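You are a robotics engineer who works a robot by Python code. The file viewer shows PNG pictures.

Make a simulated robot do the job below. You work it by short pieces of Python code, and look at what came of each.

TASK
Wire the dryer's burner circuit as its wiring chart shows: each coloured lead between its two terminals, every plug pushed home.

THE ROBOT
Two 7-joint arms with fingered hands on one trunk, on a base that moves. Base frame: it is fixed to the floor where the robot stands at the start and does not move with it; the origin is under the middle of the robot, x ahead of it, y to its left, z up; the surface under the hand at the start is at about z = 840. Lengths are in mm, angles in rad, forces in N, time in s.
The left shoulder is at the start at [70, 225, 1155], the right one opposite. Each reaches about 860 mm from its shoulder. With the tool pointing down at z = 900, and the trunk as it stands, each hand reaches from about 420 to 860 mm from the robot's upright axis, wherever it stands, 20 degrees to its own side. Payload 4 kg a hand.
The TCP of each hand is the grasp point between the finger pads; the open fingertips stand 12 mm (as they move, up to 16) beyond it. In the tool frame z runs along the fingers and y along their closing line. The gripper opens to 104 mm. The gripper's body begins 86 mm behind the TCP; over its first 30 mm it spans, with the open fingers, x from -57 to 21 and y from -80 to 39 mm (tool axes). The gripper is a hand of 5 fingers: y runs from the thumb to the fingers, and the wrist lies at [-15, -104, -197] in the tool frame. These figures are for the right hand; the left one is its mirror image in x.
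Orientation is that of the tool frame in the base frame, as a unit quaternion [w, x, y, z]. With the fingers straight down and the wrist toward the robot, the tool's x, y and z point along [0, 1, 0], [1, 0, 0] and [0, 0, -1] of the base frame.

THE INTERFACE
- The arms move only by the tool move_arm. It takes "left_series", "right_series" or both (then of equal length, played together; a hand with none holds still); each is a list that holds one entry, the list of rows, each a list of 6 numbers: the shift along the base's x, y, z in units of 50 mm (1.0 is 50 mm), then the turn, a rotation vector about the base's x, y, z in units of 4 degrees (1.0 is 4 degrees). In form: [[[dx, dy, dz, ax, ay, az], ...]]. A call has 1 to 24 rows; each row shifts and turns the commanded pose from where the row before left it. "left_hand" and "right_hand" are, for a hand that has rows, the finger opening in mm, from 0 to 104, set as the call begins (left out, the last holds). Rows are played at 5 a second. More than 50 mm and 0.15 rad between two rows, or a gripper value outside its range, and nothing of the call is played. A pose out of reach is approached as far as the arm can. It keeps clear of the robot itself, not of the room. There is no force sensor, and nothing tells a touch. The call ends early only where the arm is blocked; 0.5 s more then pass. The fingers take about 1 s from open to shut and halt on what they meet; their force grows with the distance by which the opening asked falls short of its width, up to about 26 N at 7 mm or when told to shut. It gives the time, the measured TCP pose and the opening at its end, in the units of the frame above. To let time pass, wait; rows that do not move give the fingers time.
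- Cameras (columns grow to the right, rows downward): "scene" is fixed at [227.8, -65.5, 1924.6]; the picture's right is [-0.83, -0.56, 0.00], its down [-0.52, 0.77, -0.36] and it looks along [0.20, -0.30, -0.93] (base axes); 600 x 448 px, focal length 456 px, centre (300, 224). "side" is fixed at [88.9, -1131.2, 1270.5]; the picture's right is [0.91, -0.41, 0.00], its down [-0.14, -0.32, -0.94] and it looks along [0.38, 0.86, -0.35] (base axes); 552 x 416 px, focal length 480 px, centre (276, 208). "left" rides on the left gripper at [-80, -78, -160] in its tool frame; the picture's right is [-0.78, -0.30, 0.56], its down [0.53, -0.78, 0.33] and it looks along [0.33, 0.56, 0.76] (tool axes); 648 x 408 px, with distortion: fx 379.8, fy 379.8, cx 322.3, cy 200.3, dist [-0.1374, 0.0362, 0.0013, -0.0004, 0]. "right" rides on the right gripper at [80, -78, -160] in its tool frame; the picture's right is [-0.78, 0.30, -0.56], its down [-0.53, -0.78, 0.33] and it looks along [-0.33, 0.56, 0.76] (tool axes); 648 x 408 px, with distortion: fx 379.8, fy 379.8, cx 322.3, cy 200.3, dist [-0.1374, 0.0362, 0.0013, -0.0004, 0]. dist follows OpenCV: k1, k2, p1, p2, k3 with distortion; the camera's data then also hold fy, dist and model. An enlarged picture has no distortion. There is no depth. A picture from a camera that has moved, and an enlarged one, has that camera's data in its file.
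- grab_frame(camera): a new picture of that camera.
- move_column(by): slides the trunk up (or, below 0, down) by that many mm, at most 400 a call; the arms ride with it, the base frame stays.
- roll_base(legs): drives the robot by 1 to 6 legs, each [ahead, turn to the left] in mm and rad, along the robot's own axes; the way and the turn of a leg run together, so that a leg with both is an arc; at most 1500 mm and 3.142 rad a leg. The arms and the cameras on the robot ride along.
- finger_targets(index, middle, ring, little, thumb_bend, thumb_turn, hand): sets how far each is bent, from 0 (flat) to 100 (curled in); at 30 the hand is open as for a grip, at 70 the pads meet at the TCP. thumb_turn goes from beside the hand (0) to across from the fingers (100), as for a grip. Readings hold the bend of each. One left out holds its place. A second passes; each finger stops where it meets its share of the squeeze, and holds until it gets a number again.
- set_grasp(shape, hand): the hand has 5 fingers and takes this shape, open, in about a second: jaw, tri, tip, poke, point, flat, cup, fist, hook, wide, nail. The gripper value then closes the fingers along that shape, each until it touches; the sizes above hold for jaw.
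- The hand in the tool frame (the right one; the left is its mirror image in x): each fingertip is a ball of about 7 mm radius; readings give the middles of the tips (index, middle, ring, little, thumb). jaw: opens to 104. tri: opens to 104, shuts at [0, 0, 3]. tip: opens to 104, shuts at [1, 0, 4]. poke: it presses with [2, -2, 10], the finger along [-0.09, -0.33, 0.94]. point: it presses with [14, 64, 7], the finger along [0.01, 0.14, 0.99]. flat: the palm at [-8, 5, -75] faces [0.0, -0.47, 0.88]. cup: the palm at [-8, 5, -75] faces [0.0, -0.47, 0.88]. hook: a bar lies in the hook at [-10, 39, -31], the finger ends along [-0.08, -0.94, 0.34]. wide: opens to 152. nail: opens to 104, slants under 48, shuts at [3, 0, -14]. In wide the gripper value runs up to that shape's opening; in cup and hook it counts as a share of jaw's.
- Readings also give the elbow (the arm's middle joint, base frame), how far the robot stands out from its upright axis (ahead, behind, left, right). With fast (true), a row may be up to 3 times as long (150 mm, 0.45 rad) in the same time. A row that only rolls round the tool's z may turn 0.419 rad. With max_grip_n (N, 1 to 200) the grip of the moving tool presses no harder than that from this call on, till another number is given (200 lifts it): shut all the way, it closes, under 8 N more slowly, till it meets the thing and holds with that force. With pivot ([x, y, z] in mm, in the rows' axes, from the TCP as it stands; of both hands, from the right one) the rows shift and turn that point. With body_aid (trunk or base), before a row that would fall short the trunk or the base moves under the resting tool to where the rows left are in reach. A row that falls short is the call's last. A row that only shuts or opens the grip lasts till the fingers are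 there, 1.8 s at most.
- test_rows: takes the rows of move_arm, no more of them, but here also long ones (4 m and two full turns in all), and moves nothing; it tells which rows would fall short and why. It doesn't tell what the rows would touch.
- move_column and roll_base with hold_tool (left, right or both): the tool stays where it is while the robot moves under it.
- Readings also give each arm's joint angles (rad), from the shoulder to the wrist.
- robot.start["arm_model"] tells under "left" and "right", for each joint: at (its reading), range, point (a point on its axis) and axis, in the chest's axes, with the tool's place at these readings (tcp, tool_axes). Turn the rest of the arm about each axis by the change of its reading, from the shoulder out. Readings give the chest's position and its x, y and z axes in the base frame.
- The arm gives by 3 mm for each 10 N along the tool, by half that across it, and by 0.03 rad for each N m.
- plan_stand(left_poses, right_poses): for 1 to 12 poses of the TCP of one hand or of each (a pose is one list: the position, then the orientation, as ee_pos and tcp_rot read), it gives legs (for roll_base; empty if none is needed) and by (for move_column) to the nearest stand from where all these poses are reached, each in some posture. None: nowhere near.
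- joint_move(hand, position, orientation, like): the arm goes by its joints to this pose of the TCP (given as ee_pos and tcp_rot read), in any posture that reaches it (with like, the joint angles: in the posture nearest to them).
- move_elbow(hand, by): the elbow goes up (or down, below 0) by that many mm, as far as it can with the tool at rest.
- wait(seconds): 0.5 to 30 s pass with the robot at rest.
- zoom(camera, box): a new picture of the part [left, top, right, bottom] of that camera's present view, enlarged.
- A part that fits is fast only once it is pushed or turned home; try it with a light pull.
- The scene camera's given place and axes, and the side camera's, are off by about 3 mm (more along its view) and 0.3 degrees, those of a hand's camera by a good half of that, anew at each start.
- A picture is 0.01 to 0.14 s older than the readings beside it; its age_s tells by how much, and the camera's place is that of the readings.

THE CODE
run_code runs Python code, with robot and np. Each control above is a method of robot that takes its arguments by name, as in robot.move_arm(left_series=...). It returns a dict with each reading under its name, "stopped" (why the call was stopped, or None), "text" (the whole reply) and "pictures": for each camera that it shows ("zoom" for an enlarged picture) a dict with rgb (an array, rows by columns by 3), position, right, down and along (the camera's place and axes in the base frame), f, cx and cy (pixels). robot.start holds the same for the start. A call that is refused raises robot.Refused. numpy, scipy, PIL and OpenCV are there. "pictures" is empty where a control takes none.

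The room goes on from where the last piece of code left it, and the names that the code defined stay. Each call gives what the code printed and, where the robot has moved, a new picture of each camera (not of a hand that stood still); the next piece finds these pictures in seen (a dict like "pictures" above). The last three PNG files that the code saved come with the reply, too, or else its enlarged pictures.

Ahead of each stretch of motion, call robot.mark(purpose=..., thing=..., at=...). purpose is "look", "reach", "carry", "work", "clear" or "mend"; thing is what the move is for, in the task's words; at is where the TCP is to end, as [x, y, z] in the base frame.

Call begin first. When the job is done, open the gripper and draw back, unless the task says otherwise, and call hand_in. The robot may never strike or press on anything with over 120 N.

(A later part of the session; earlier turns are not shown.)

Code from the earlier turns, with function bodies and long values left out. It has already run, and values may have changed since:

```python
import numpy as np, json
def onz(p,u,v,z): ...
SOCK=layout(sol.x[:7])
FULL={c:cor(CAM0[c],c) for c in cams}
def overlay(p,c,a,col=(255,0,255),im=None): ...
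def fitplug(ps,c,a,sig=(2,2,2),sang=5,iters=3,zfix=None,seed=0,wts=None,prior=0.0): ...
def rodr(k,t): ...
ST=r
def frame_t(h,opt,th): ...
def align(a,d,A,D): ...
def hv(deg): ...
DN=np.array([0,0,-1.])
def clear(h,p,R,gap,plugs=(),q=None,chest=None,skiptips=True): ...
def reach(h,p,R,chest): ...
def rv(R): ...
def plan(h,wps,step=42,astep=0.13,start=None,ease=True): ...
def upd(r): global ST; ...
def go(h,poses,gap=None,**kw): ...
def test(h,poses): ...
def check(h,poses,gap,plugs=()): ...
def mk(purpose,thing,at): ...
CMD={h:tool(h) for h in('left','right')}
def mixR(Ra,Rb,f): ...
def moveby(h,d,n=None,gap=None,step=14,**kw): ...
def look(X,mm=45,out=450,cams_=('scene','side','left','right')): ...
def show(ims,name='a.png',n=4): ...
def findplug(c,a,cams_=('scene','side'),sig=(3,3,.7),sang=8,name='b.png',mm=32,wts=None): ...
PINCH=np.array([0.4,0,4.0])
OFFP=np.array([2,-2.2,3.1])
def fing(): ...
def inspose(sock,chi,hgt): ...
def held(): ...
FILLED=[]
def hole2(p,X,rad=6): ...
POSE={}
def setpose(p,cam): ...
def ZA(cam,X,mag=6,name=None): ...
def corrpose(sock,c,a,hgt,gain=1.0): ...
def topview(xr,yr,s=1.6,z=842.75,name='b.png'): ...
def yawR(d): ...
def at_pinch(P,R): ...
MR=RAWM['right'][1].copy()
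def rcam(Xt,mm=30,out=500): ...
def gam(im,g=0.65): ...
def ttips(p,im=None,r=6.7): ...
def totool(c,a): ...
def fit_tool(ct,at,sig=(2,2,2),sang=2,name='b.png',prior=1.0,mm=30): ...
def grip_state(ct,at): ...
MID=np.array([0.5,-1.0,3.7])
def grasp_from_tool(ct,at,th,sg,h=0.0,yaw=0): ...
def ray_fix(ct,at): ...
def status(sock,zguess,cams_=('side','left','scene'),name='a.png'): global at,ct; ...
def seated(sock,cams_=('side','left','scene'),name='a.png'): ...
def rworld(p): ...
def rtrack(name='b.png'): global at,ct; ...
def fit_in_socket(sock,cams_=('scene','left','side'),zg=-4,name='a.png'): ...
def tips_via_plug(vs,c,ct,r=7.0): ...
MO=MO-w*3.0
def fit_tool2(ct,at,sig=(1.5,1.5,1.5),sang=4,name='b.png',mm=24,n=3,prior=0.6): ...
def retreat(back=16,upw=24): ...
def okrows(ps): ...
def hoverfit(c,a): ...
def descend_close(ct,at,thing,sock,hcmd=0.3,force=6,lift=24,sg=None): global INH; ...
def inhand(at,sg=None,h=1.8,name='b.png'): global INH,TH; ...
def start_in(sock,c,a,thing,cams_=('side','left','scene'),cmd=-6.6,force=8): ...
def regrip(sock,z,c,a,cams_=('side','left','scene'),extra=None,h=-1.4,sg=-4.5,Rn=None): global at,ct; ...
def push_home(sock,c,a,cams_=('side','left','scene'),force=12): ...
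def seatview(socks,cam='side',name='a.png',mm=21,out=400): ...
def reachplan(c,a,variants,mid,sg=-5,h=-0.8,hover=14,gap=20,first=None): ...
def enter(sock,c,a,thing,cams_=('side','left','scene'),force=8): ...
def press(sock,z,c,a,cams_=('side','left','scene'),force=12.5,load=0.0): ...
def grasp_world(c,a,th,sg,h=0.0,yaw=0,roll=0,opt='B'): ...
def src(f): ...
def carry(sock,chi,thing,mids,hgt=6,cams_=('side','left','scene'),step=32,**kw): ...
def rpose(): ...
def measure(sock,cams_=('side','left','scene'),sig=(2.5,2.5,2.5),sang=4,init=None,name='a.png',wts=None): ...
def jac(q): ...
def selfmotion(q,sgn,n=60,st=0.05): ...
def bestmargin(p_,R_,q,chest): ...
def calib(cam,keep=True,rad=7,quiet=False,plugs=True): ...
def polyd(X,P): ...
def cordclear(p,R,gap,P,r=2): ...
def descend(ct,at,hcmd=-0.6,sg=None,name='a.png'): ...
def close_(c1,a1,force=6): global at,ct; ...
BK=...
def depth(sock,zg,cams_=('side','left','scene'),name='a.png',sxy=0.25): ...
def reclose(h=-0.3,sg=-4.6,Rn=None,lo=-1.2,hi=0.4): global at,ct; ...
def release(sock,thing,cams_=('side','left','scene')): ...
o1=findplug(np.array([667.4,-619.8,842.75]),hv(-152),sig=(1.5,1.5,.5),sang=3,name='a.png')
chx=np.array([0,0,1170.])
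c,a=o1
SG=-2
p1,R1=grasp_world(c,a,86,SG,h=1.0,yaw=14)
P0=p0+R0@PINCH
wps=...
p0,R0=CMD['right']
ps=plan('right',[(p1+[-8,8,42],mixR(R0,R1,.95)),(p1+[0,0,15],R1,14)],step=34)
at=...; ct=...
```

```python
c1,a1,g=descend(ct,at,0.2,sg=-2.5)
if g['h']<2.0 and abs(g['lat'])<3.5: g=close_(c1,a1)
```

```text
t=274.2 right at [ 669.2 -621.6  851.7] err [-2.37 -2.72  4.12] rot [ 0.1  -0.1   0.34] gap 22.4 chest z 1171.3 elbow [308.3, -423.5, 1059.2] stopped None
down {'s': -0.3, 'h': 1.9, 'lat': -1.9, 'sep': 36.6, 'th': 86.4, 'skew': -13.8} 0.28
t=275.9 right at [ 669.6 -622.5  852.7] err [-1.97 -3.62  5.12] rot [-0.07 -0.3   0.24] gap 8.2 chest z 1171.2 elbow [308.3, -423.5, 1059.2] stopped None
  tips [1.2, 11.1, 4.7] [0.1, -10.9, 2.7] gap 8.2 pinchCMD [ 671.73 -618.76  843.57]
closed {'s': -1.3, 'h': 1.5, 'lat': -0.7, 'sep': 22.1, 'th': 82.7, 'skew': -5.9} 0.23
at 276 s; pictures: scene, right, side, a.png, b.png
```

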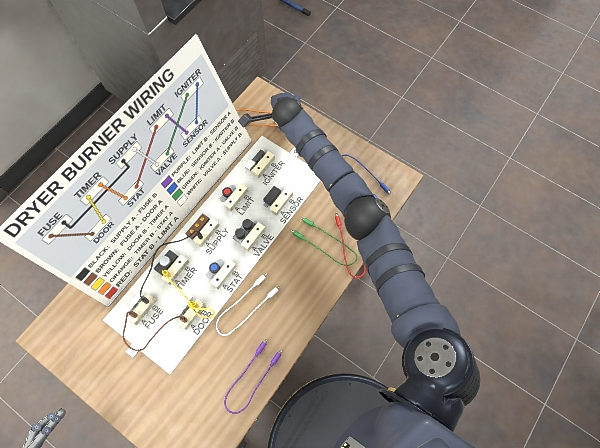

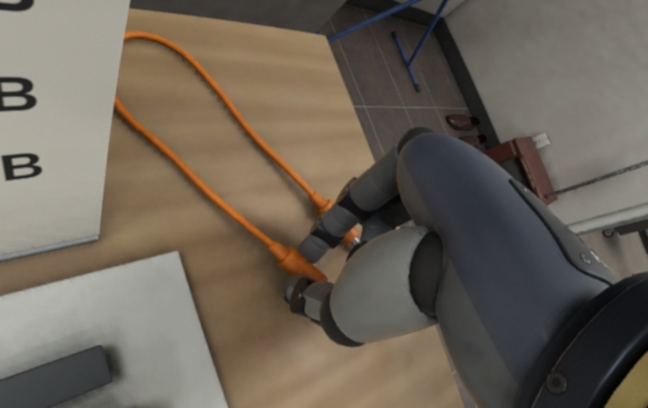

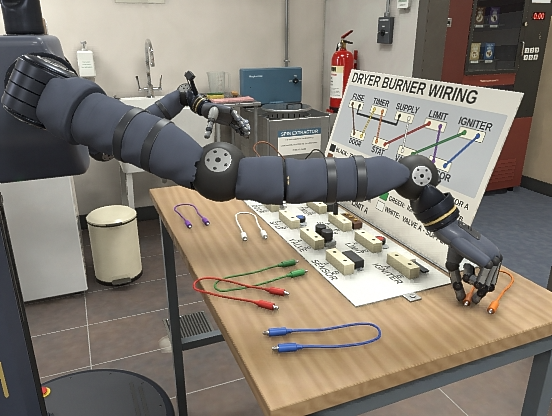

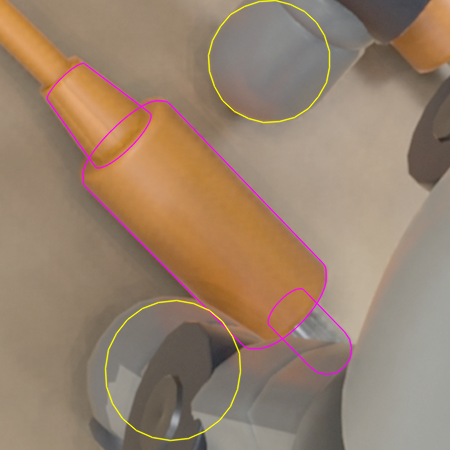

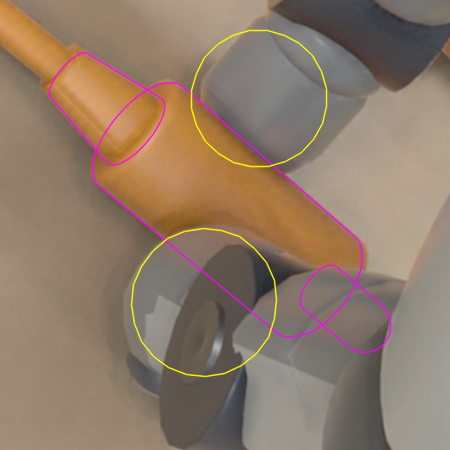

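```python
p0,R0=CMD['right']; P0=p0+R0@PINCH; Rn=rodr(np.array([0,0,1.]),np.radians(38))@R0
mk('carry','orange lead plug',(572,-668,850))
moveby('right',[-2,-1,10],2,gap=0,max_grip_n=4); fing()
ct,at,s_=fit_tool2(ct,at,(.8,.8,.8),3,mm=22,name=None); print(grip_state(ct,at),s_)
ps=plan('right',[at_pinch((615,-645,856),mixR(R0,Rn,.4)),at_pinch((565,-668,852),Rn)],step=20)
print(check('right',ps,12,FILLED))
if okrows(ps):
    go('right',ps); fing()
    ct,at,s_=fit_tool2(ct,at,(.8,.8,.8),3,mm=22); print(grip_state(ct,at),s_)
```

```text
t=276.8 right at [ 667.5 -622.   859.1] err [-2.07 -2.12  1.52] rot [ 0.09 -0.11  0.12] gap 6.8 chest z 1170.5 elbow [306.1, -427.4, 1057.3] stopped None
  tips [1.7, 6.6, 2.5] [-0.2, -8.1, 2.5] gap 6.8 pinchCMD [ 669.73 -619.76  853.57]
{'s': -1.0, 'h': 3.4, 'lat': -0.9, 'sep': 14.8, 'th': 85.3, 'skew': -2.8} 0.22441951503830926
(9, 0.6, {'table': (16.6, 1, 8), 'chart': (75.3, 22, 0), 'blocks': (66.1, 5, 0), 'plugs': (262.6, 22, 0)})
t=278.9 right at [ 562.  -670.8  856.8] err [-2.95 -2.6   0.79] rot [-0.15 -0.17 -0.01] gap 0.2 chest z 1170.5 elbow [191.4, -503.1, 1036.2] stopped None
  tips [2.3, 5.2, 3.9] [0.5, -6.7, 3.0] gap 0.2 pinchCMD [ 565. -668.  852.]
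{'s': -2.0, 'h': 1.8, 'lat': -0.1, 'sep': 12.1, 'th': 82.9, 'skew': -5.2} 0.05851717727574177
at 279 s; pictures: scene, right, side, b.png
```

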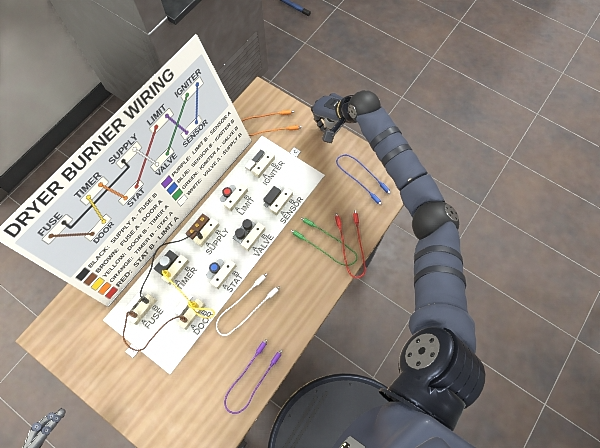

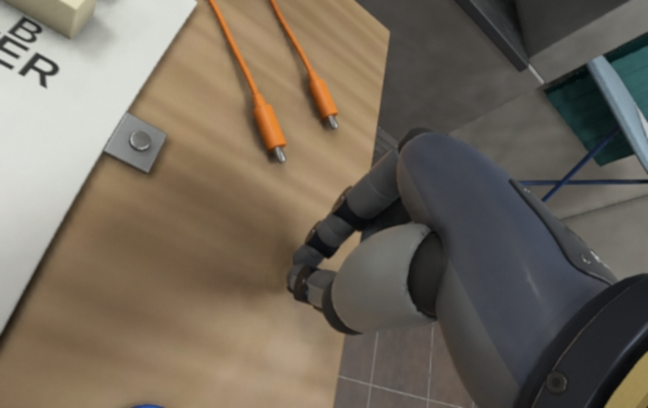

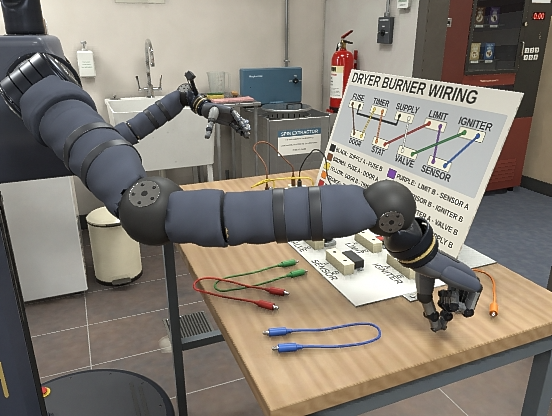

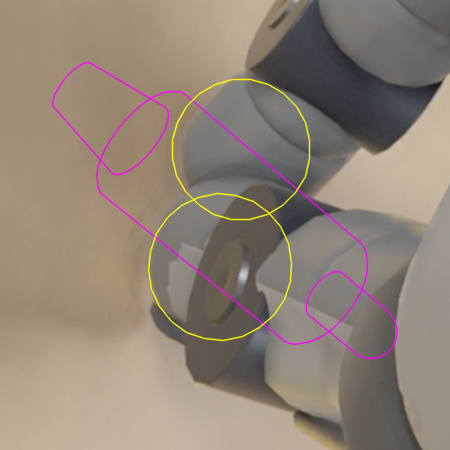

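```python
c,a=findplug(o1[0],o1[1],('scene','right'),sig=(4,4,.5),sang=8,name='a.png')
mk('mend','orange lead plug',c+[0,0,10])
p1,R1=grasp_world(c,a,90,-1,h=0,yaw=8); p0,R0=CMD['right']
ps=plan('right',[at_pinch((600,-650,890),mixR(R0,R1,.4)),at_pinch((645,-622,895),R1)],step=26)
if okrows(ps):
    go('right',ps)
    r=robot.set_grasp(shape='nail',hand='right'); upd(r); print(ST['right_fingertips'],ST['right_finger_gap'])
    ps=plan('right',[(p1+[0,0,16],R1)],step=12,ease=False); print(okrows(ps+[(p1-[0,0,16],R1)]))
```

```text
plug [ 668.19 -615.65  842.03] az -87.1 el -39.4 score 0.1
right hand would fall short: row 4, 5, 6, 7, 8, 9 (row 4: joint 4 at its end (1 is at the shoulder); short by 11.0 mm and 0.087 rad; no clear posture reaches the last pose from here; it does with the base 300.0 mm ahead and 0.0 to the left and the trunk moved by -150.0; with body_aid the robot looks for a place from which the ro
at 279 s; pictures: scene, side, a.png
```

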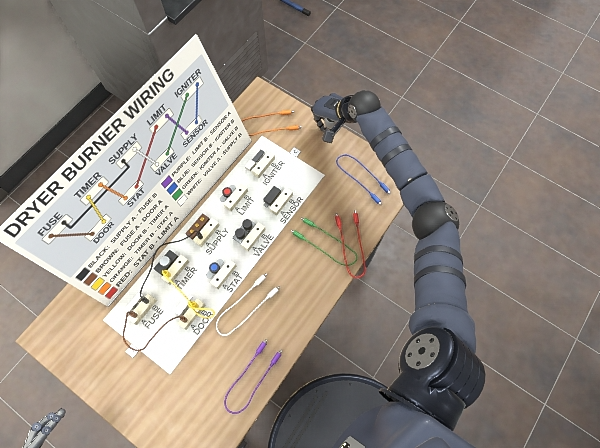

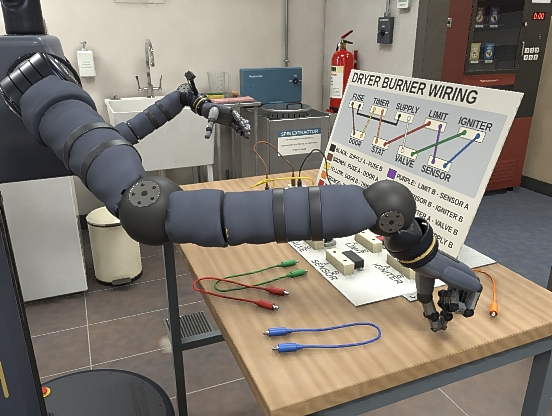

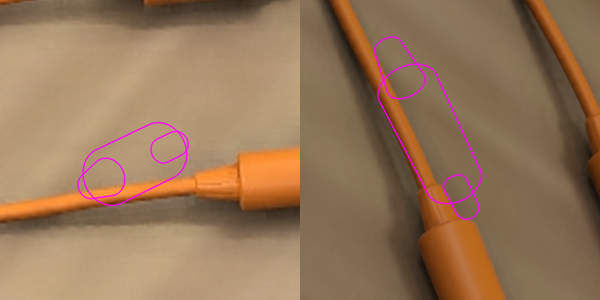

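```python
X=onz(FULL['scene'],293.5,126.5,842.75); X2=onz(FULL['scene'],287,112.5,842.75); print(X,X2)
c,a=findplug(X,hv(-145),('scene','right'),sig=(4,4,.4),sang=6,name='a.png')
o2=findplug(X2,hv(-151),('scene','right'),sig=(4,4,.4),sang=6,name='b.png')
```

```text
[ 640.76 -635.24  842.75] [ 681.85 -662.84  842.75]
plug [ 636.31 -630.88  845.82] az -144.8 el 6.2 score 0.26
plug [ 682.03 -660.92  845.47] az -142.4 el 4.1 score 0.26
at 279 s; pictures: a.png, b.png
```

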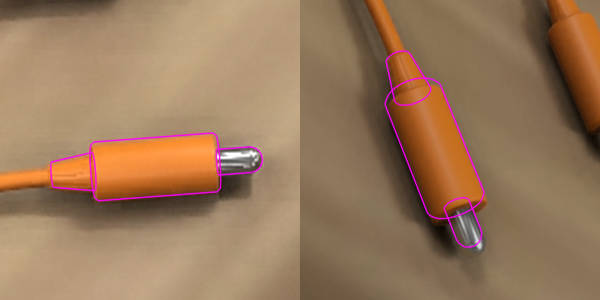

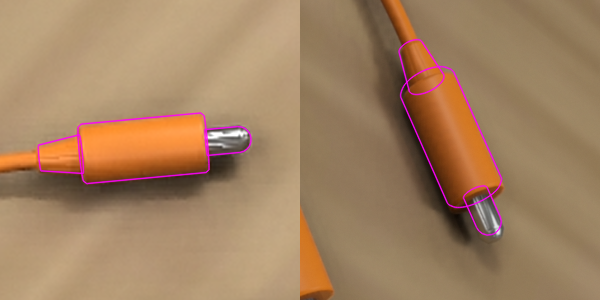

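```python
def flatplug(X,az,cams_=('scene',),name='a.png',sig=3):
    vs=look(X,32,360,cams_); c,a,s_=fitplug(vs,np.r_[X[:2],842.75],hv(az),(sig,sig,.01),6,zfix=True)
    print('plug',c,'az',round(np.degrees(np.arctan2(a[1],a[0])),1),'el',round(np.degrees(np.arcsin(a[2])),1),round(s_,2))
    if name: show([overlay(p,c,a) for p in vs],name)
    return c,a
c,a=flatplug(np.array([638,-632,842.75]),-146); o2=flatplug(np.array([683,-662,842.75]),-143,name=None)
for th in(40,45):
  for yw in(16,20,24):
    p1,R1=grasp_world(c,a,th,-4,h=1.0,yaw=yw,roll=4); W=p1+R1@np.array([-15,-104,-197.]); out=[]
    for zc in(1080,1110,1140,1170):
        chx=np.array([0,0,zc*1.]); b=reach('right',p1,R1,chx); out.append((round(np.linalg.norm(W-chx-[70,-225,0])),None if b is None else float(round(b[0],2))))
    cl=clear('right',p1-OFFP,R1,22,FILLED); print(th,yw,out,cl['chart'],cl['blocks'],cl['table'])
print(test('right',[(CMD['right'][0]+[0,0,10],CMD['right'][1])]))
```

```text
plug [ 637.42 -632.3   842.75] az -140.2 el 0.0 0.29
plug [ 683.09 -662.24  842.75] az -139.0 el -0.0 0.28
40 16 [(612, 0.67), (617, 0.64), (624, 0.55), (633, 0.42)] (27.2, 22) (1.8, 22) (2.4, 1)
40 20 [(601, 0.68), (606, 0.74), (614, 0.68), (622, 0.58)] (36.7, 15) (0.7, 22) (2.4, 1)
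40 24 [(590, 0.71), (596, 0.76), (603, 0.78), (612, 0.7)] (37.7, 15) (0.8, 22) (2.4, 1)
45 16 [(607, 0.67), (612, 0.7), (618, 0.63), (626, 0.53)] (35.7, 22) (16.5, 22) (3.4, 1)
45 20 [(596, 0.69), (602, 0.74), (608, 0.74), (616, 0.65)] (42.9, 15) (15.8, 22) (3.4, 1)
45 24 [(587, 0.71), (592, 0.77), (599, 0.81), (607, 0.75)] (43.8, 15) (16.4, 22) (3.4, 1)
every row is in reach
right fingertips at the last pose, as now bent (base frame): [[568.0, -669.0, 864.0], [558.0, -676.0, 923.0], [553.0, -691.0, 931.0], [551.0, -702.0, 937.0], [557.0, -669.0, 865.0]]
at 279 s; pictures: scene, side, a.png
```

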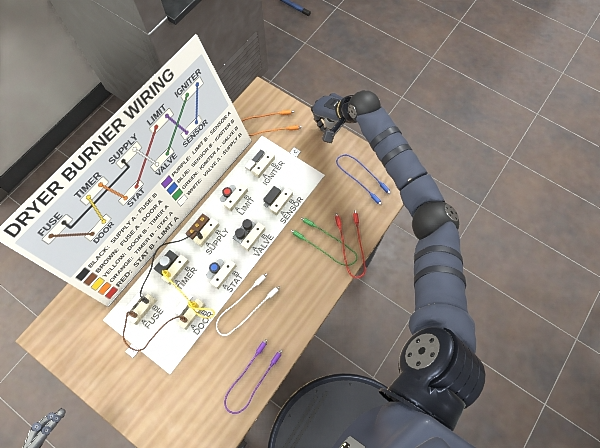

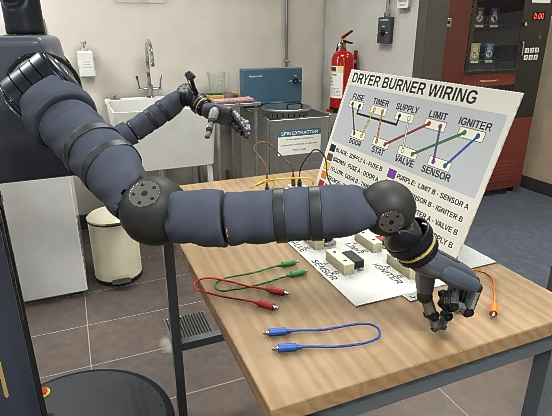

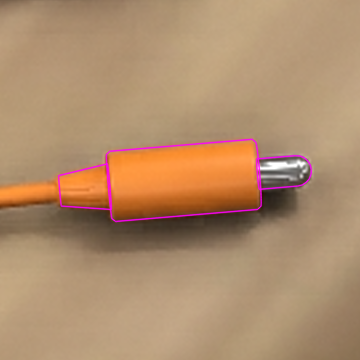

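```python
SG=-4; p1,R1=grasp_world(c,a,44,SG,h=1.0,yaw=15.5,roll=4); p0,R0=CMD['right']
ps=plan('right',[at_pinch((592,-657,880),mixR(R0,R1,.4)),(p1+[-4,-3,28],mixR(R0,R1,.95)),(p1+[0,0,15],R1,12)],step=26)
print(check('right',ps+[(p1,R1)],20,FILLED))
if okrows(ps+[(p1-[0,0,4],R1)]):
    mk('reach','orange lead plug',p1); go('right',ps,gap=21); fing(); print(ST['right_joint angles'])
    ct,at=hoverfit(c,a)
```

```text
(11, 0.49, {'table': (6.1, 1, 10), 'chart': (31.3, 22, 10), 'blocks': (17.3, 22, 10), 'plugs': (167.2, 22, 10)})
t=281.5 right at [ 640.7 -632.8  868.1] err [-3.72 -2.36  3.26] rot [ 0.06 -0.14 -0.19] gap 20.8 chest z 1170.5 elbow [318.2, -399.7, 1041.5] stopped None
  tips [0.2, 16.8, 4.8] [-0.2, -18.0, 3.5] gap 20.8 pinchCMD [ 643.11 -632.69  861.78]
[1.037, 0.595, -0.698, 0.625, -0.134, -1.216, 0.442]
{'s': -2.1, 'h': 19.8, 'lat': -1.8, 'sep': 34.8, 'th': 44.8, 'skew': -16.2} 0.26 offset [ 1.04  0.99 -3.82]
at 281 s; pictures: scene, right, side, b.png
```

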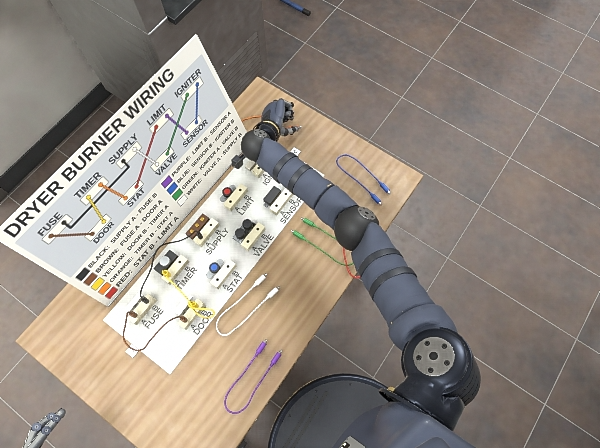

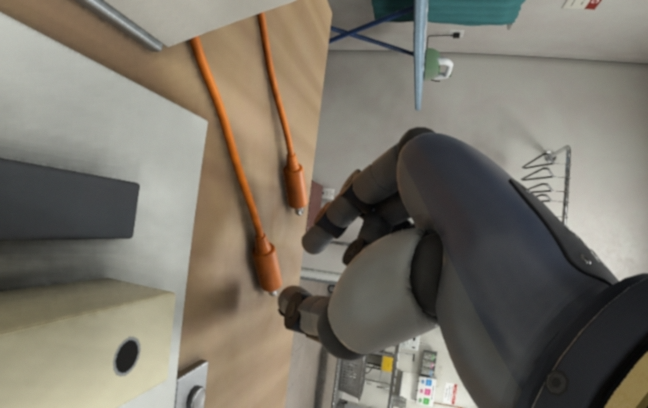

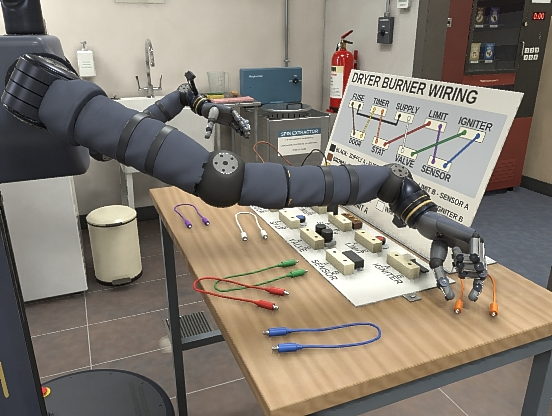

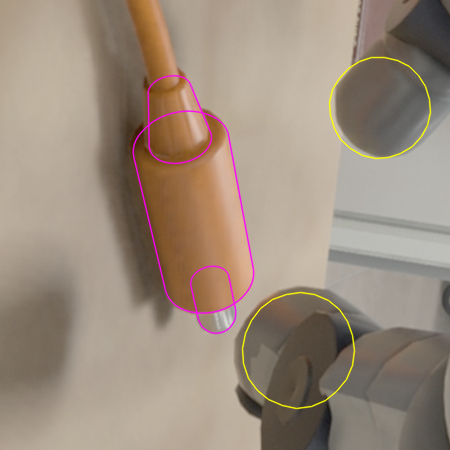

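```python
c1,a1,g=descend(ct,at,-0.3,sg=-4)
print(ST['right_fingertips'][0],ST['right_fingertips'][4])
vs=look(c+[0,0,4],26,450,('side',)); show([gam(p['rgb'],.6) for p in vs],'b.png')
```

```text
t=282.6 right at [ 643.3 -629.6  849.6] err [-2.25 -0.05  4.85] rot [-0.03 -0.    0.06] gap 20.0 chest z 1170.0 elbow [326.0, -390.2, 1041.1] stopped None
down {'s': -3.7, 'h': 1.9, 'lat': -0.3, 'sep': 35.2, 'th': 44.9, 'skew': -14.7} 0.21
[0.2, 16.8, 4.8] [-1.3, -18.3, 2.7]
at 283 s; pictures: scene, right, side, a.png, b.png
```

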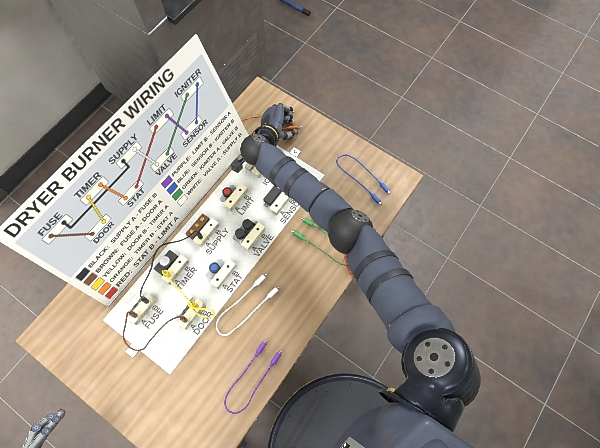

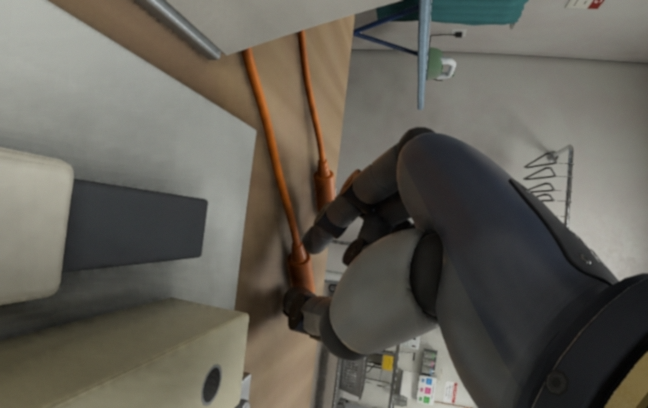

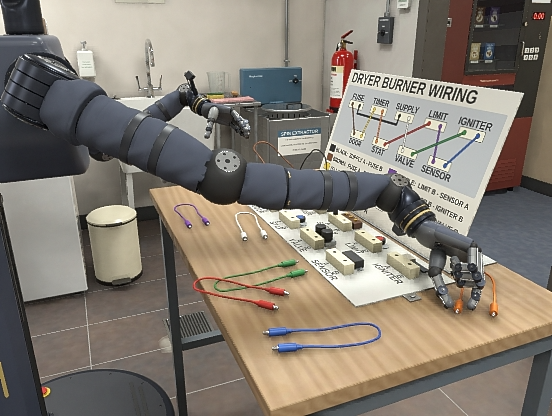

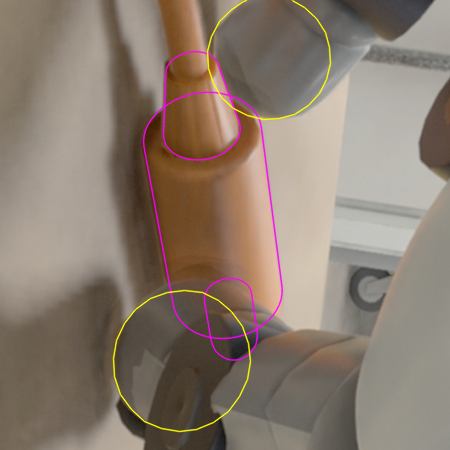

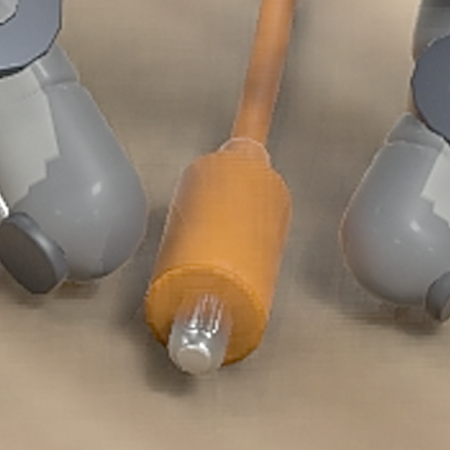

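```python
g=close_(c1,a1)
vs=look(c+[0,0,4],26,450,('side',)); show([gam(p['rgb'],.6) for p in vs],'a.png')
```

```text
t=284.1 right at [ 643.1 -629.9  849.6] err [-2.45 -0.35  4.85] rot [-0.17 -0.19  0.16] gap 5.7 chest z 1169.9 elbow [322.2, -388.7, 1041.6] stopped None
  tips [1.6, 10.0, 4.5] [-1.8, -11.9, 3.1] gap 5.7 pinchCMD [ 644.24 -631.81  841.69]
closed {'s': -3.5, 'h': 1.6, 'lat': 1.2, 'sep': 22.2, 'th': 41.6, 'skew': -2.2} 0.21
at 284 s; pictures: scene, right, side, b.png, a.png
```

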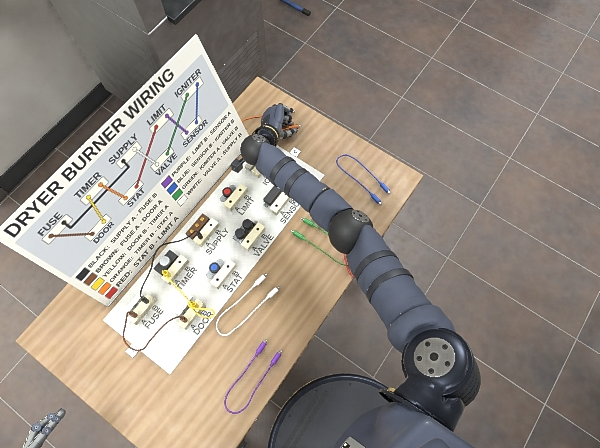

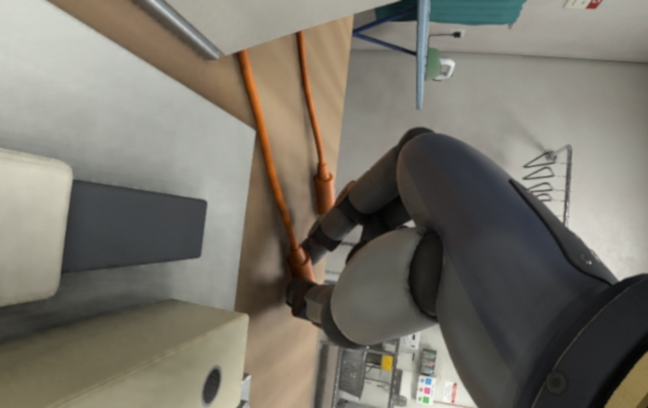

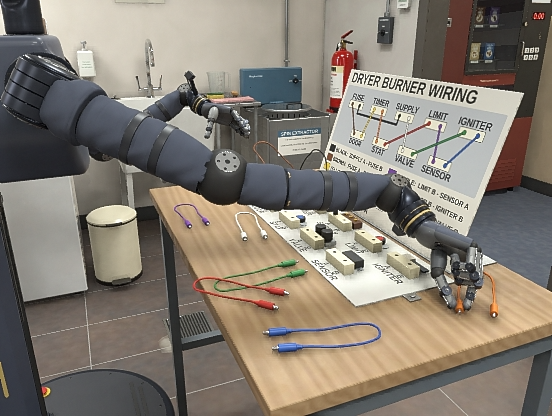

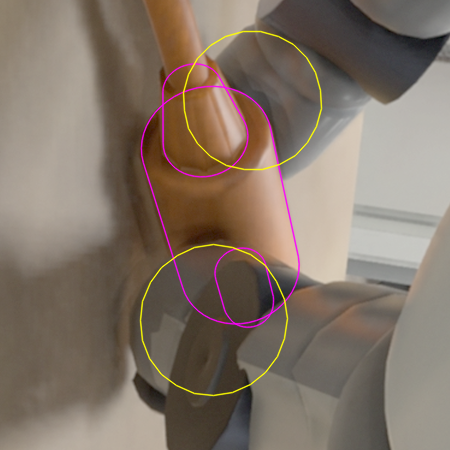

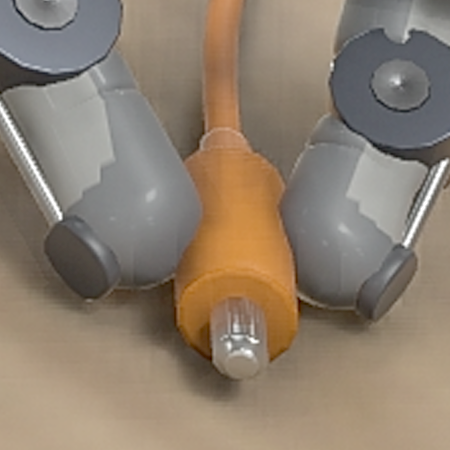

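```python
def holding():
    f=np.array(ST['right_fingertips']); return np.linalg.norm(f[0]-f[4])>19.3
mk('carry','orange lead plug',SOCK['STAT A']+[0,0,30])
moveby('right',[-3,-3,20],3); fing()
ct,at,s_=fit_tool2(ct,at,(.8,.8,.8),3,mm=22); g=grip_state(ct,at); print(g,s_)
if holding() and g['h']<2.4:
    INH=(ct,at); TH=g['th']; p0,R0=CMD['right']; p2,R2=inspose('STAT A',55,6)
    ps=plan('right',[at_pinch((590,-635,895),mixR(R0,R2,.4)),at_pinch((480,-580,920),mixR(R0,R2,.95))],step=34,astep=0.145)
    print(check('right',ps,12,FILLED))
    if okrows(ps):
        go('right',ps); fing(); print(ST['right_joint angles'])
        ct,at,s_=fit_tool2(ct,at,(.8,.8,.8),3,mm=22); g=grip_state(ct,at); print(g,s_)
```

```text
t=285.2 right at [ 641.4 -634.1  867.4] err [-1.15 -1.55  2.65] rot [ 0.02 -0.1   0.09] gap 3.3 chest z 1171.7 elbow [318.2, -400.3, 1040.2] stopped None
  tips [1.3, 9.2, 4.9] [-0.8, -13.3, 3.2] gap 3.3 pinchCMD [ 641.24 -634.81  861.69]
{'s': -3.4, 'h': 1.7, 'lat': 1.8, 'sep': 22.7, 'th': 41.6, 'skew': -2.0} 0.3158396849265283
(13, 0.68, {'table': (24.5, 1, 0), 'chart': (49.9, 22, 0), 'blocks': (42.7, 22, 0), 'plugs': (174.2, 22, 0)})
t=288.4 right at [ 475.2 -584.4  923.1] err [-3.14 -2.22  0.16] rot [-0.25 -0.21 -0.13] gap 5.2 chest z 1171.9 elbow [42.8, -495.9, 981.1] stopped None
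  tips [0.8, 8.7, 4.0] [-0.8, -13.3, 3.2] gap 5.2 pinchCMD [ 480. -580.  920.]
[-0.23, 0.92, 0.682, 1.576, 1.307, -1.065, 0.372]
{'s': -3.4, 'h': 3.1, 'lat': 1.5, 'sep': 22.1, 'th': 45.7, 'skew': 2.8} 0.3198133080586208
at 289 s; pictures: scene, right, side, b.png
```

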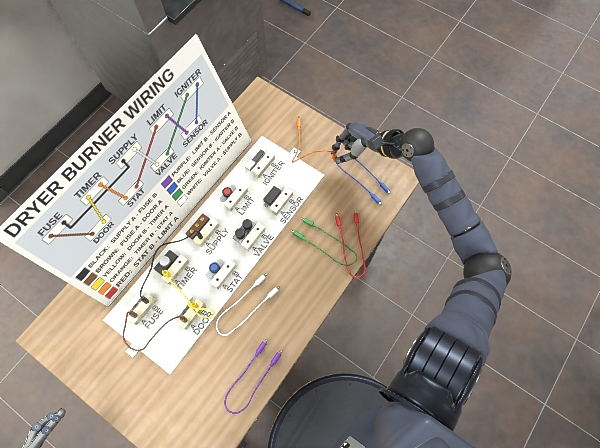

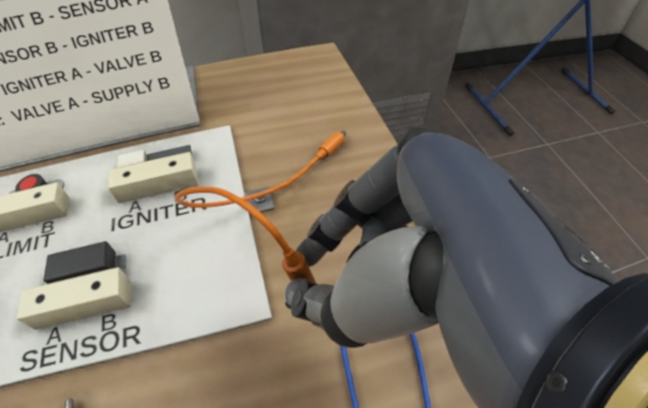

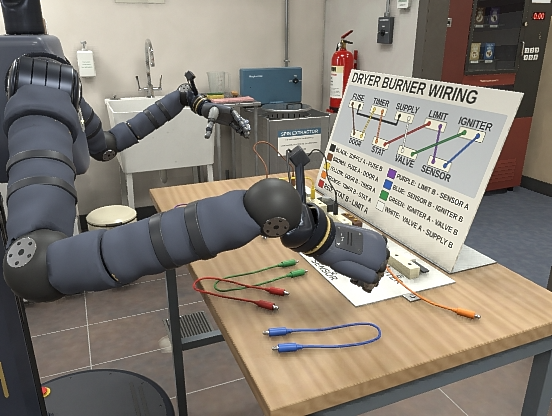

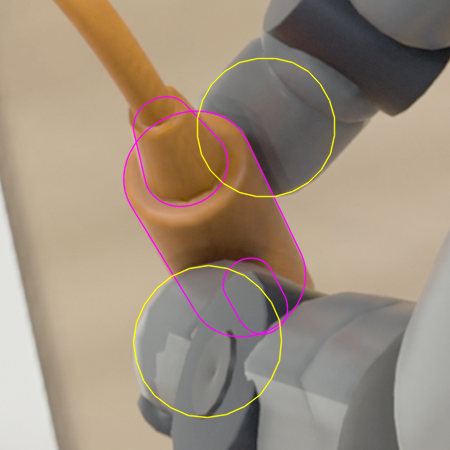

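```python
INH=(ct,at); TH=g['th']; p0,R0=CMD['right']
aw=hv(-115)*np.cos(np.radians(32))+DN*np.sin(np.radians(32)); dw=DN-aw*(DN@aw); dw/=np.linalg.norm(dw)
d=frame_t('right','B',TH)[1]; d=d-at*(d@at); d/=np.linalg.norm(d)
Rs=align(at,d,aw,dw); tip=np.array([506,-519,840.5]); psd=tip-aw*22.3+OFFP-Rs@ct
ps=plan('right',[(psd+[-8,-18,30],mixR(R0,Rs,.65)),(psd+[0,0,5],Rs)],step=30,astep=0.148,ease=False)+[(psd,Rs)]
print(check('right',ps,20,FILLED),np.degrees(np.linalg.norm(rv(Rs@R0.T))))
if okrows(ps):
    mk('mend','orange lead plug',psd); go('right',ps); fing()
    moveby('right',[0,0,0],1,gap=20)
    c,a=findplug(tip-aw*22.3,aw,('scene','side','left'),sig=(3,3,3),sang=8,name='a.png',mm=45)
```

```text
(7, 0.61, {'table': (22.2, 1, 6), 'chart': (147.7, 2, 6), 'blocks': (31.8, 4, 6), 'plugs': (193.0, 22, 6)}) 50.18223036877232
t=292.4 right at [ 515.8 -505.8  864.9] err [-2.09 -2.96  1.52] rot [-0.05 -0.16  0.25] gap 5.5 chest z 1171.9 elbow [140.8, -512.4, 1022.3] stopped None
  tips [1.8, 10.5, 5.5] [-0.4, -12.1, 3.2] gap 5.5 pinchCMD [ 517.59 -503.2   859.39]
t=293.9 right at [ 516.  -505.6  864.7] err [-1.89 -2.76  1.32] rot [-0.05 -0.16  0.25] gap 21.4 chest z 1171.9 elbow [140.6, -509.9, 1020.3] stopped None
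plug [ 510.08 -504.91  852.  ] az -102.9 el -23.8 score 0.15
at 294 s; pictures: scene, right, side, a.png
```

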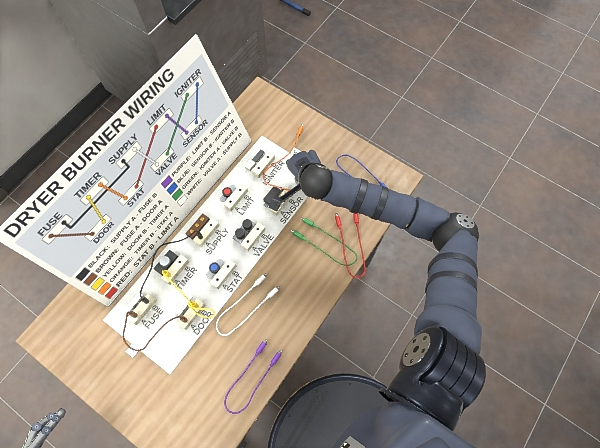

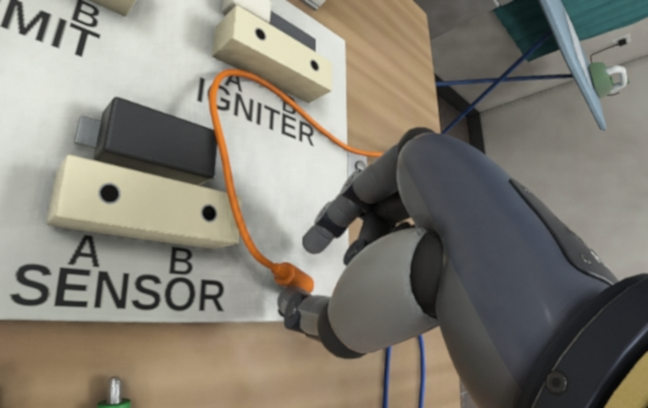

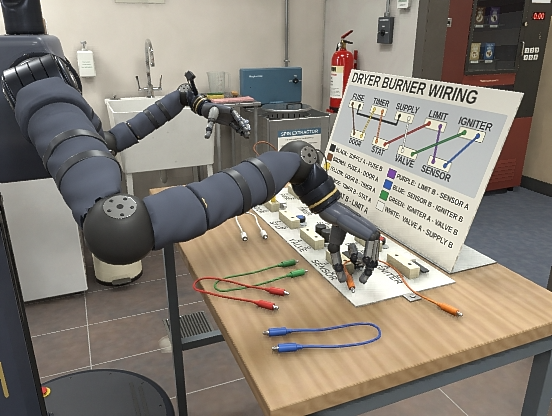

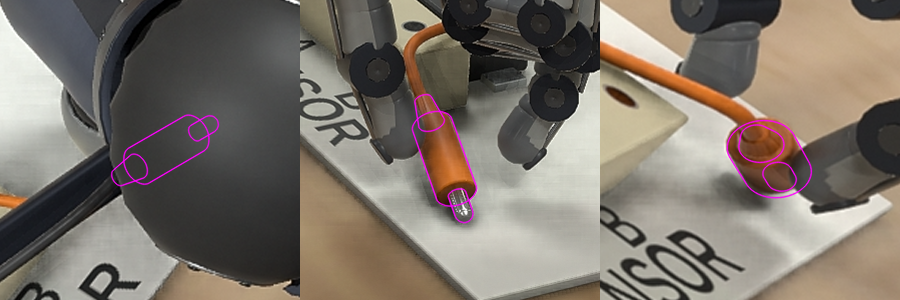

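```python
calib('right',False); o_=POSE['right']; A=o_[1]@MR.T; o=o_[0]-A@MO; print('tool vs CMD-OFFP',o-(CMD['right'][0]-OFFP))
vs=look(c,30,400,('side','left','right')); POSE.pop('right')
for sd in range(2):
    c,a,s_=fitplug(vs,c,a,(2,2,2),6,seed=sd); print(c,np.degrees(np.arctan2(a[1],a[0])),np.degrees(np.arcsin(a[2])),s_, c+a*22.3)
show([overlay(p,c,a,im=gam(p['rgb'],.7)) for p in vs],'a.png')
ct,at,s_=fit_tool2(A.T@(c-o),A.T@a,(1,1,1),1,mm=28,prior=1.0); print(grip_state(ct,at),s_)
```

```text
calib right [-0.62  0.46 -0.98 -0.06  0.16 -0.03] {'IGNITER A': 0.0, 'IGNITER B': 0.0, 'SENSOR A': 0.0, 'SENSOR B': 0.0}
tool vs CMD-OFFP [ 0.53 -6.01 -1.57]
[ 510.46 -504.03  851.73] -101.7446337508541 -25.923339034583535 0.25876500329305957 [ 506.37 -523.67  841.98]
[ 510.49 -504.01  851.69] -101.66510560831284 -25.87974367566249 0.2585828559343205 [ 506.44 -523.66  841.96]
{'s': -0.1, 'h': 3.5, 'lat': -5.4, 'sep': 34.0, 'th': 52.3, 'skew': 14.1} 0.3207032661802297
at 294 s; pictures: a.png, b.png
```

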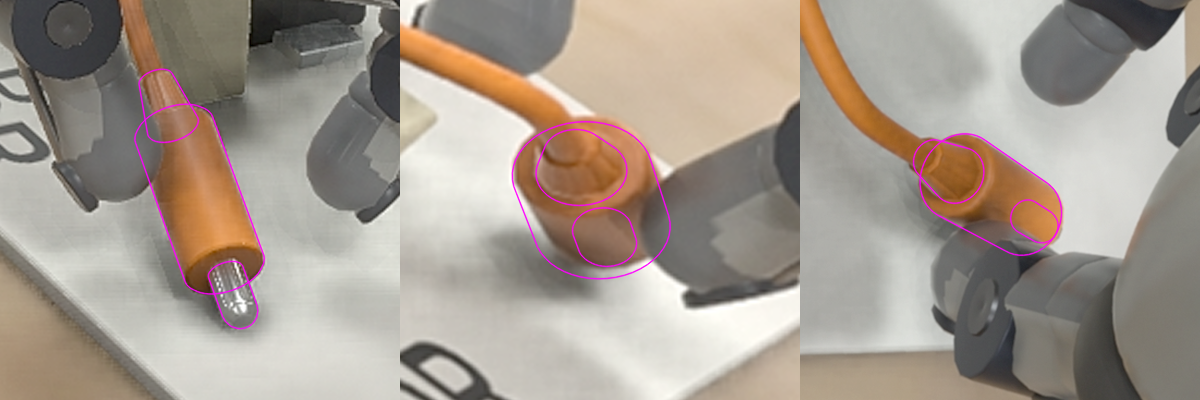

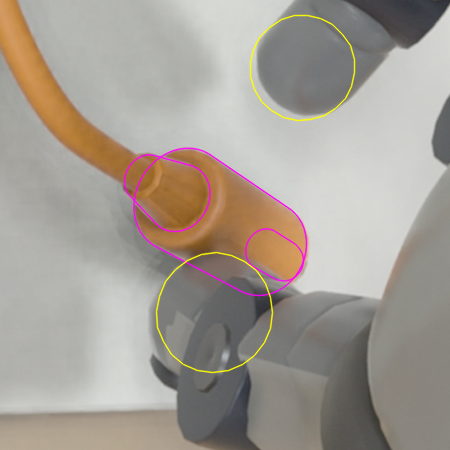

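```python
p,R=CMD['right']; cw=p+R@ct; aw=R@at
_,Rn=grasp_world(cw-OFFP,aw,38,-4.5,h=0,yaw=-5)
dw=np.cross(Rn[:,1],aw); dw*=np.sign(dw@DN)/np.linalg.norm(dw)
p1=cw-aw*4.5+dw*0.3+Rn[:,1]*3.0-Rn@MID
print(clear('right',p1-OFFP+[0,-4,0],Rn,20,FILLED),np.degrees(rv(Rn@R.T)))
ps=plan('right',[(p1,Rn)],step=4,astep=0.08,ease=False)
if okrows(ps):
    mk('reach','orange lead plug',p1); go('right',ps)
    c1,a1,s_=fit_tool2(Rn.T@(cw-p1),Rn.T@aw,(1.5,1.5,1.5),3,'a.png',mm=26); g=grip_state(c1,a1); print('astride',g,round(s_,2))
    show([gam(p_['rgb'],.7) for p_ in look(c,30,400,('side','left'))],'c.png')
```

```text
{'table': (14.4, 1), 'chart': (145.7, 2), 'blocks': (19.7, 2), 'plugs': (170.3, 22)} [-13.5    6.19  10.76]
t=295.3 right at [ 515.1 -497.7  864.9] err [-2.1  -1.73  3.59] rot [ 0.05 -0.24  0.07] gap 21.4 chest z 1171.9 elbow [154.2, -508.3, 1021.9] stopped None
astride {'s': -5.4, 'h': 0.5, 'lat': -4.6, 'sep': 34.0, 'th': 36.1, 'skew': 8.3} 0.3
at 296 s; pictures: scene, right, side, a.png, c.png
```

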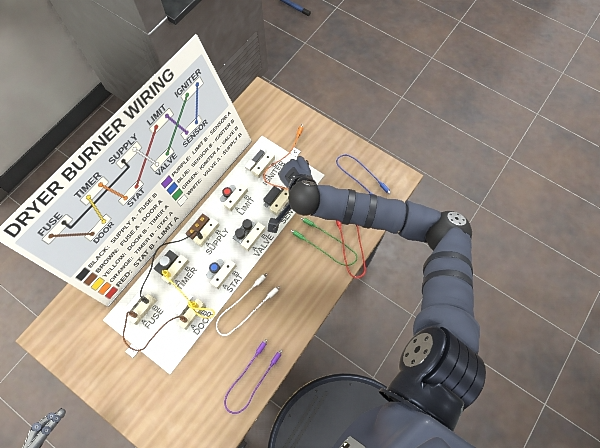

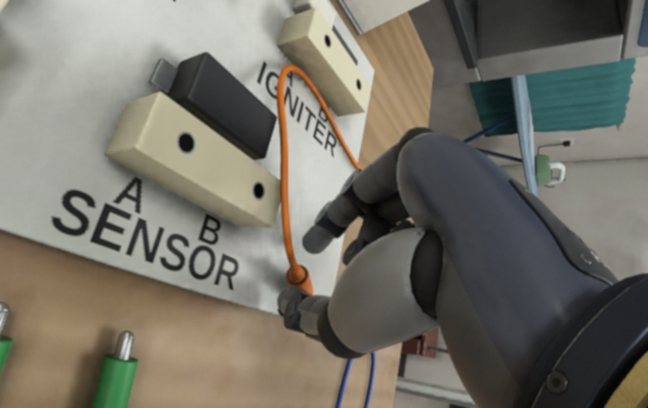

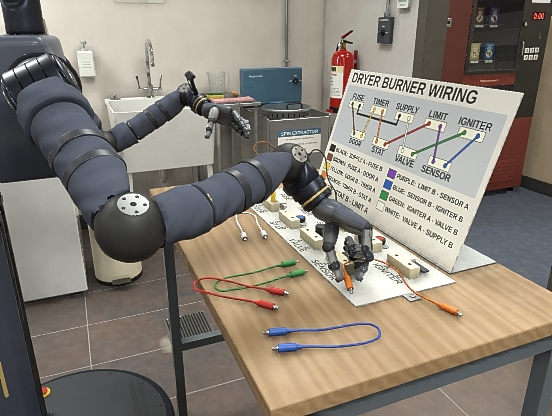

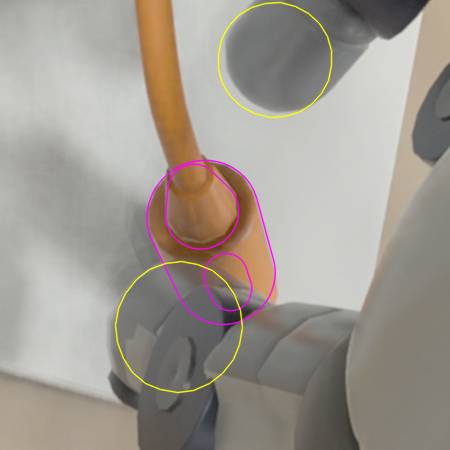

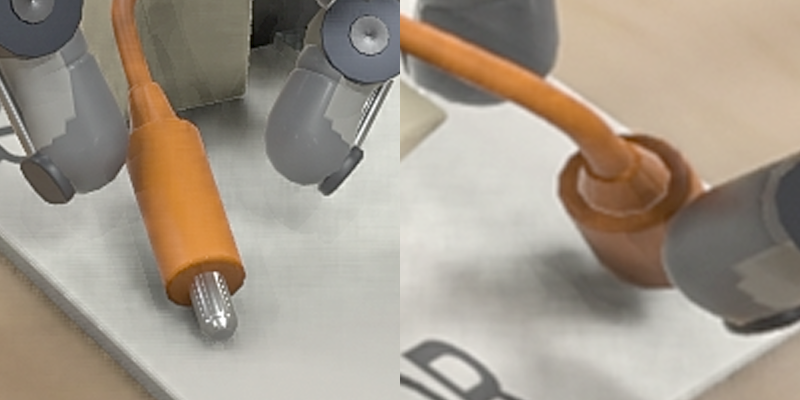

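```python
g=close_(c1,a1)
show([gam(p_['rgb'],.7) for p_ in look(c,30,400,('side','left'))],'c.png')
```

```text
t=297.2 right at [ 514.9 -497.8  864.7] err [-2.3  -1.83  3.39] rot [ 0.05 -0.24  0.07] gap 8.1 chest z 1171.9 elbow [154.2, -508.3, 1021.9] stopped None
  tips [0.7, 9.2, 3.5] [-0.2, -12.4, 3.2] gap 8.1 pinchCMD [ 516.64 -497.33  857.57]
closed {'s': -6.1, 'h': 0.2, 'lat': -2.3, 'sep': 21.6, 'th': 40.8, 'skew': -1.0} 0.22
at 297 s; pictures: scene, right, side, b.png, c.png
```

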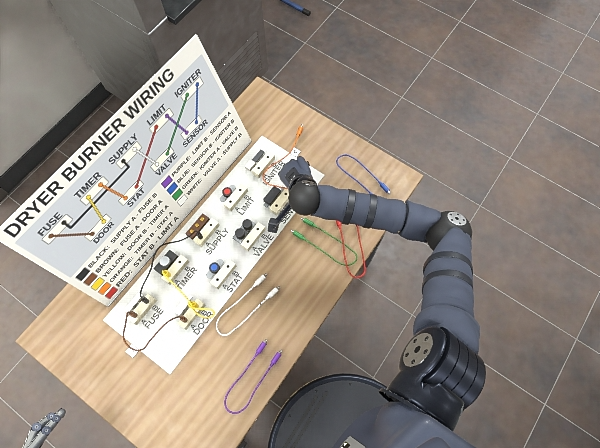

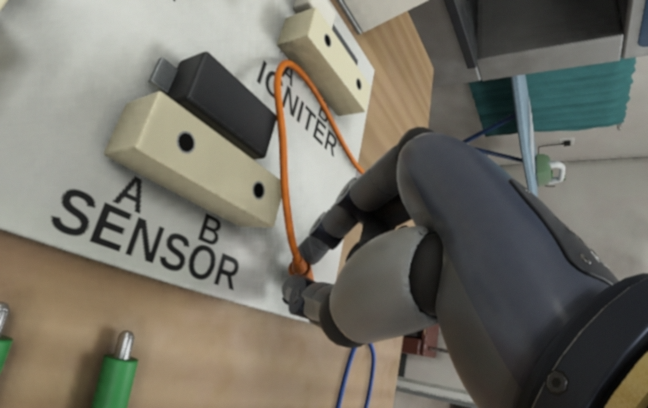

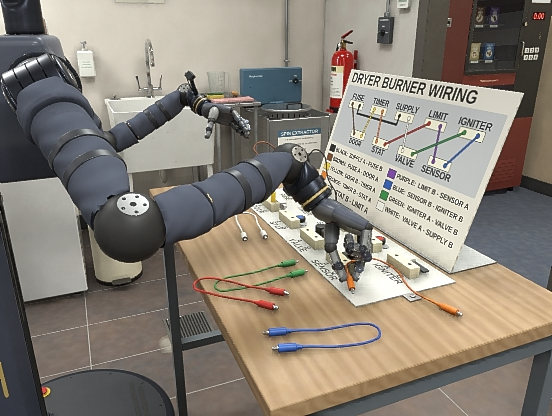

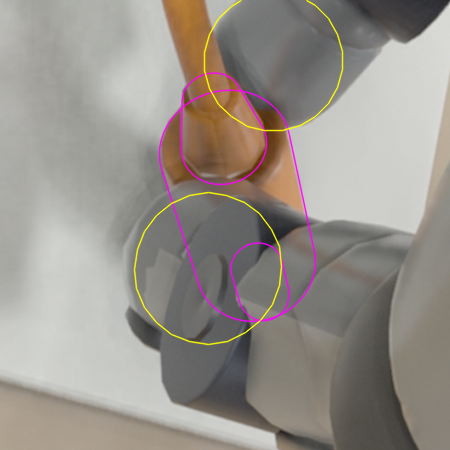

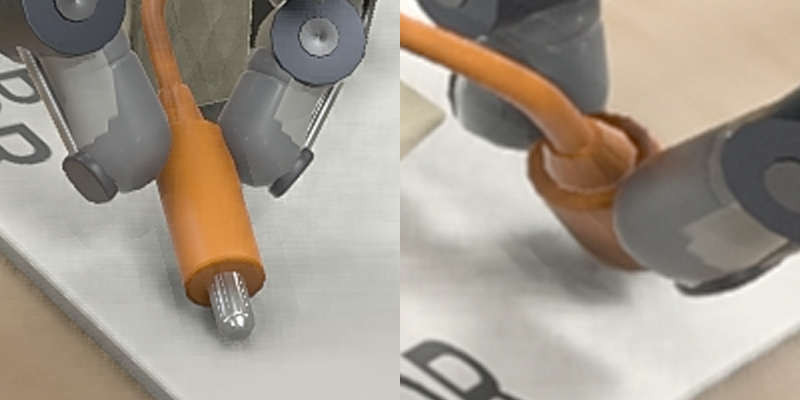

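```python
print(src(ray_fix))
c2=ray_fix(ct,at); print(grip_state(c2,at))
c3,a3,s_=fit_tool2(c2,at,(.8,.8,.8),3,mm=22); print(grip_state(c3,a3),s_, grip_state(ray_fix(c3,a3),a3))
```

```text
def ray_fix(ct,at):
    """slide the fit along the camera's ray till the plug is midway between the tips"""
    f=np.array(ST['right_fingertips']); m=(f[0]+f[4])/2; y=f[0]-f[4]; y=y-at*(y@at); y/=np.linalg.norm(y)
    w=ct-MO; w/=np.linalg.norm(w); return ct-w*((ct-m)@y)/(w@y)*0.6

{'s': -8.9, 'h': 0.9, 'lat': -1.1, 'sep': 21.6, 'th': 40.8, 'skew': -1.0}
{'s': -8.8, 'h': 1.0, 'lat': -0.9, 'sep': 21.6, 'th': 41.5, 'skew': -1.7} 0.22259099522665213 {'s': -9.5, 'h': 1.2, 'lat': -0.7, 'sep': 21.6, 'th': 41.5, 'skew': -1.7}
at 297 s; pictures: b.png
```

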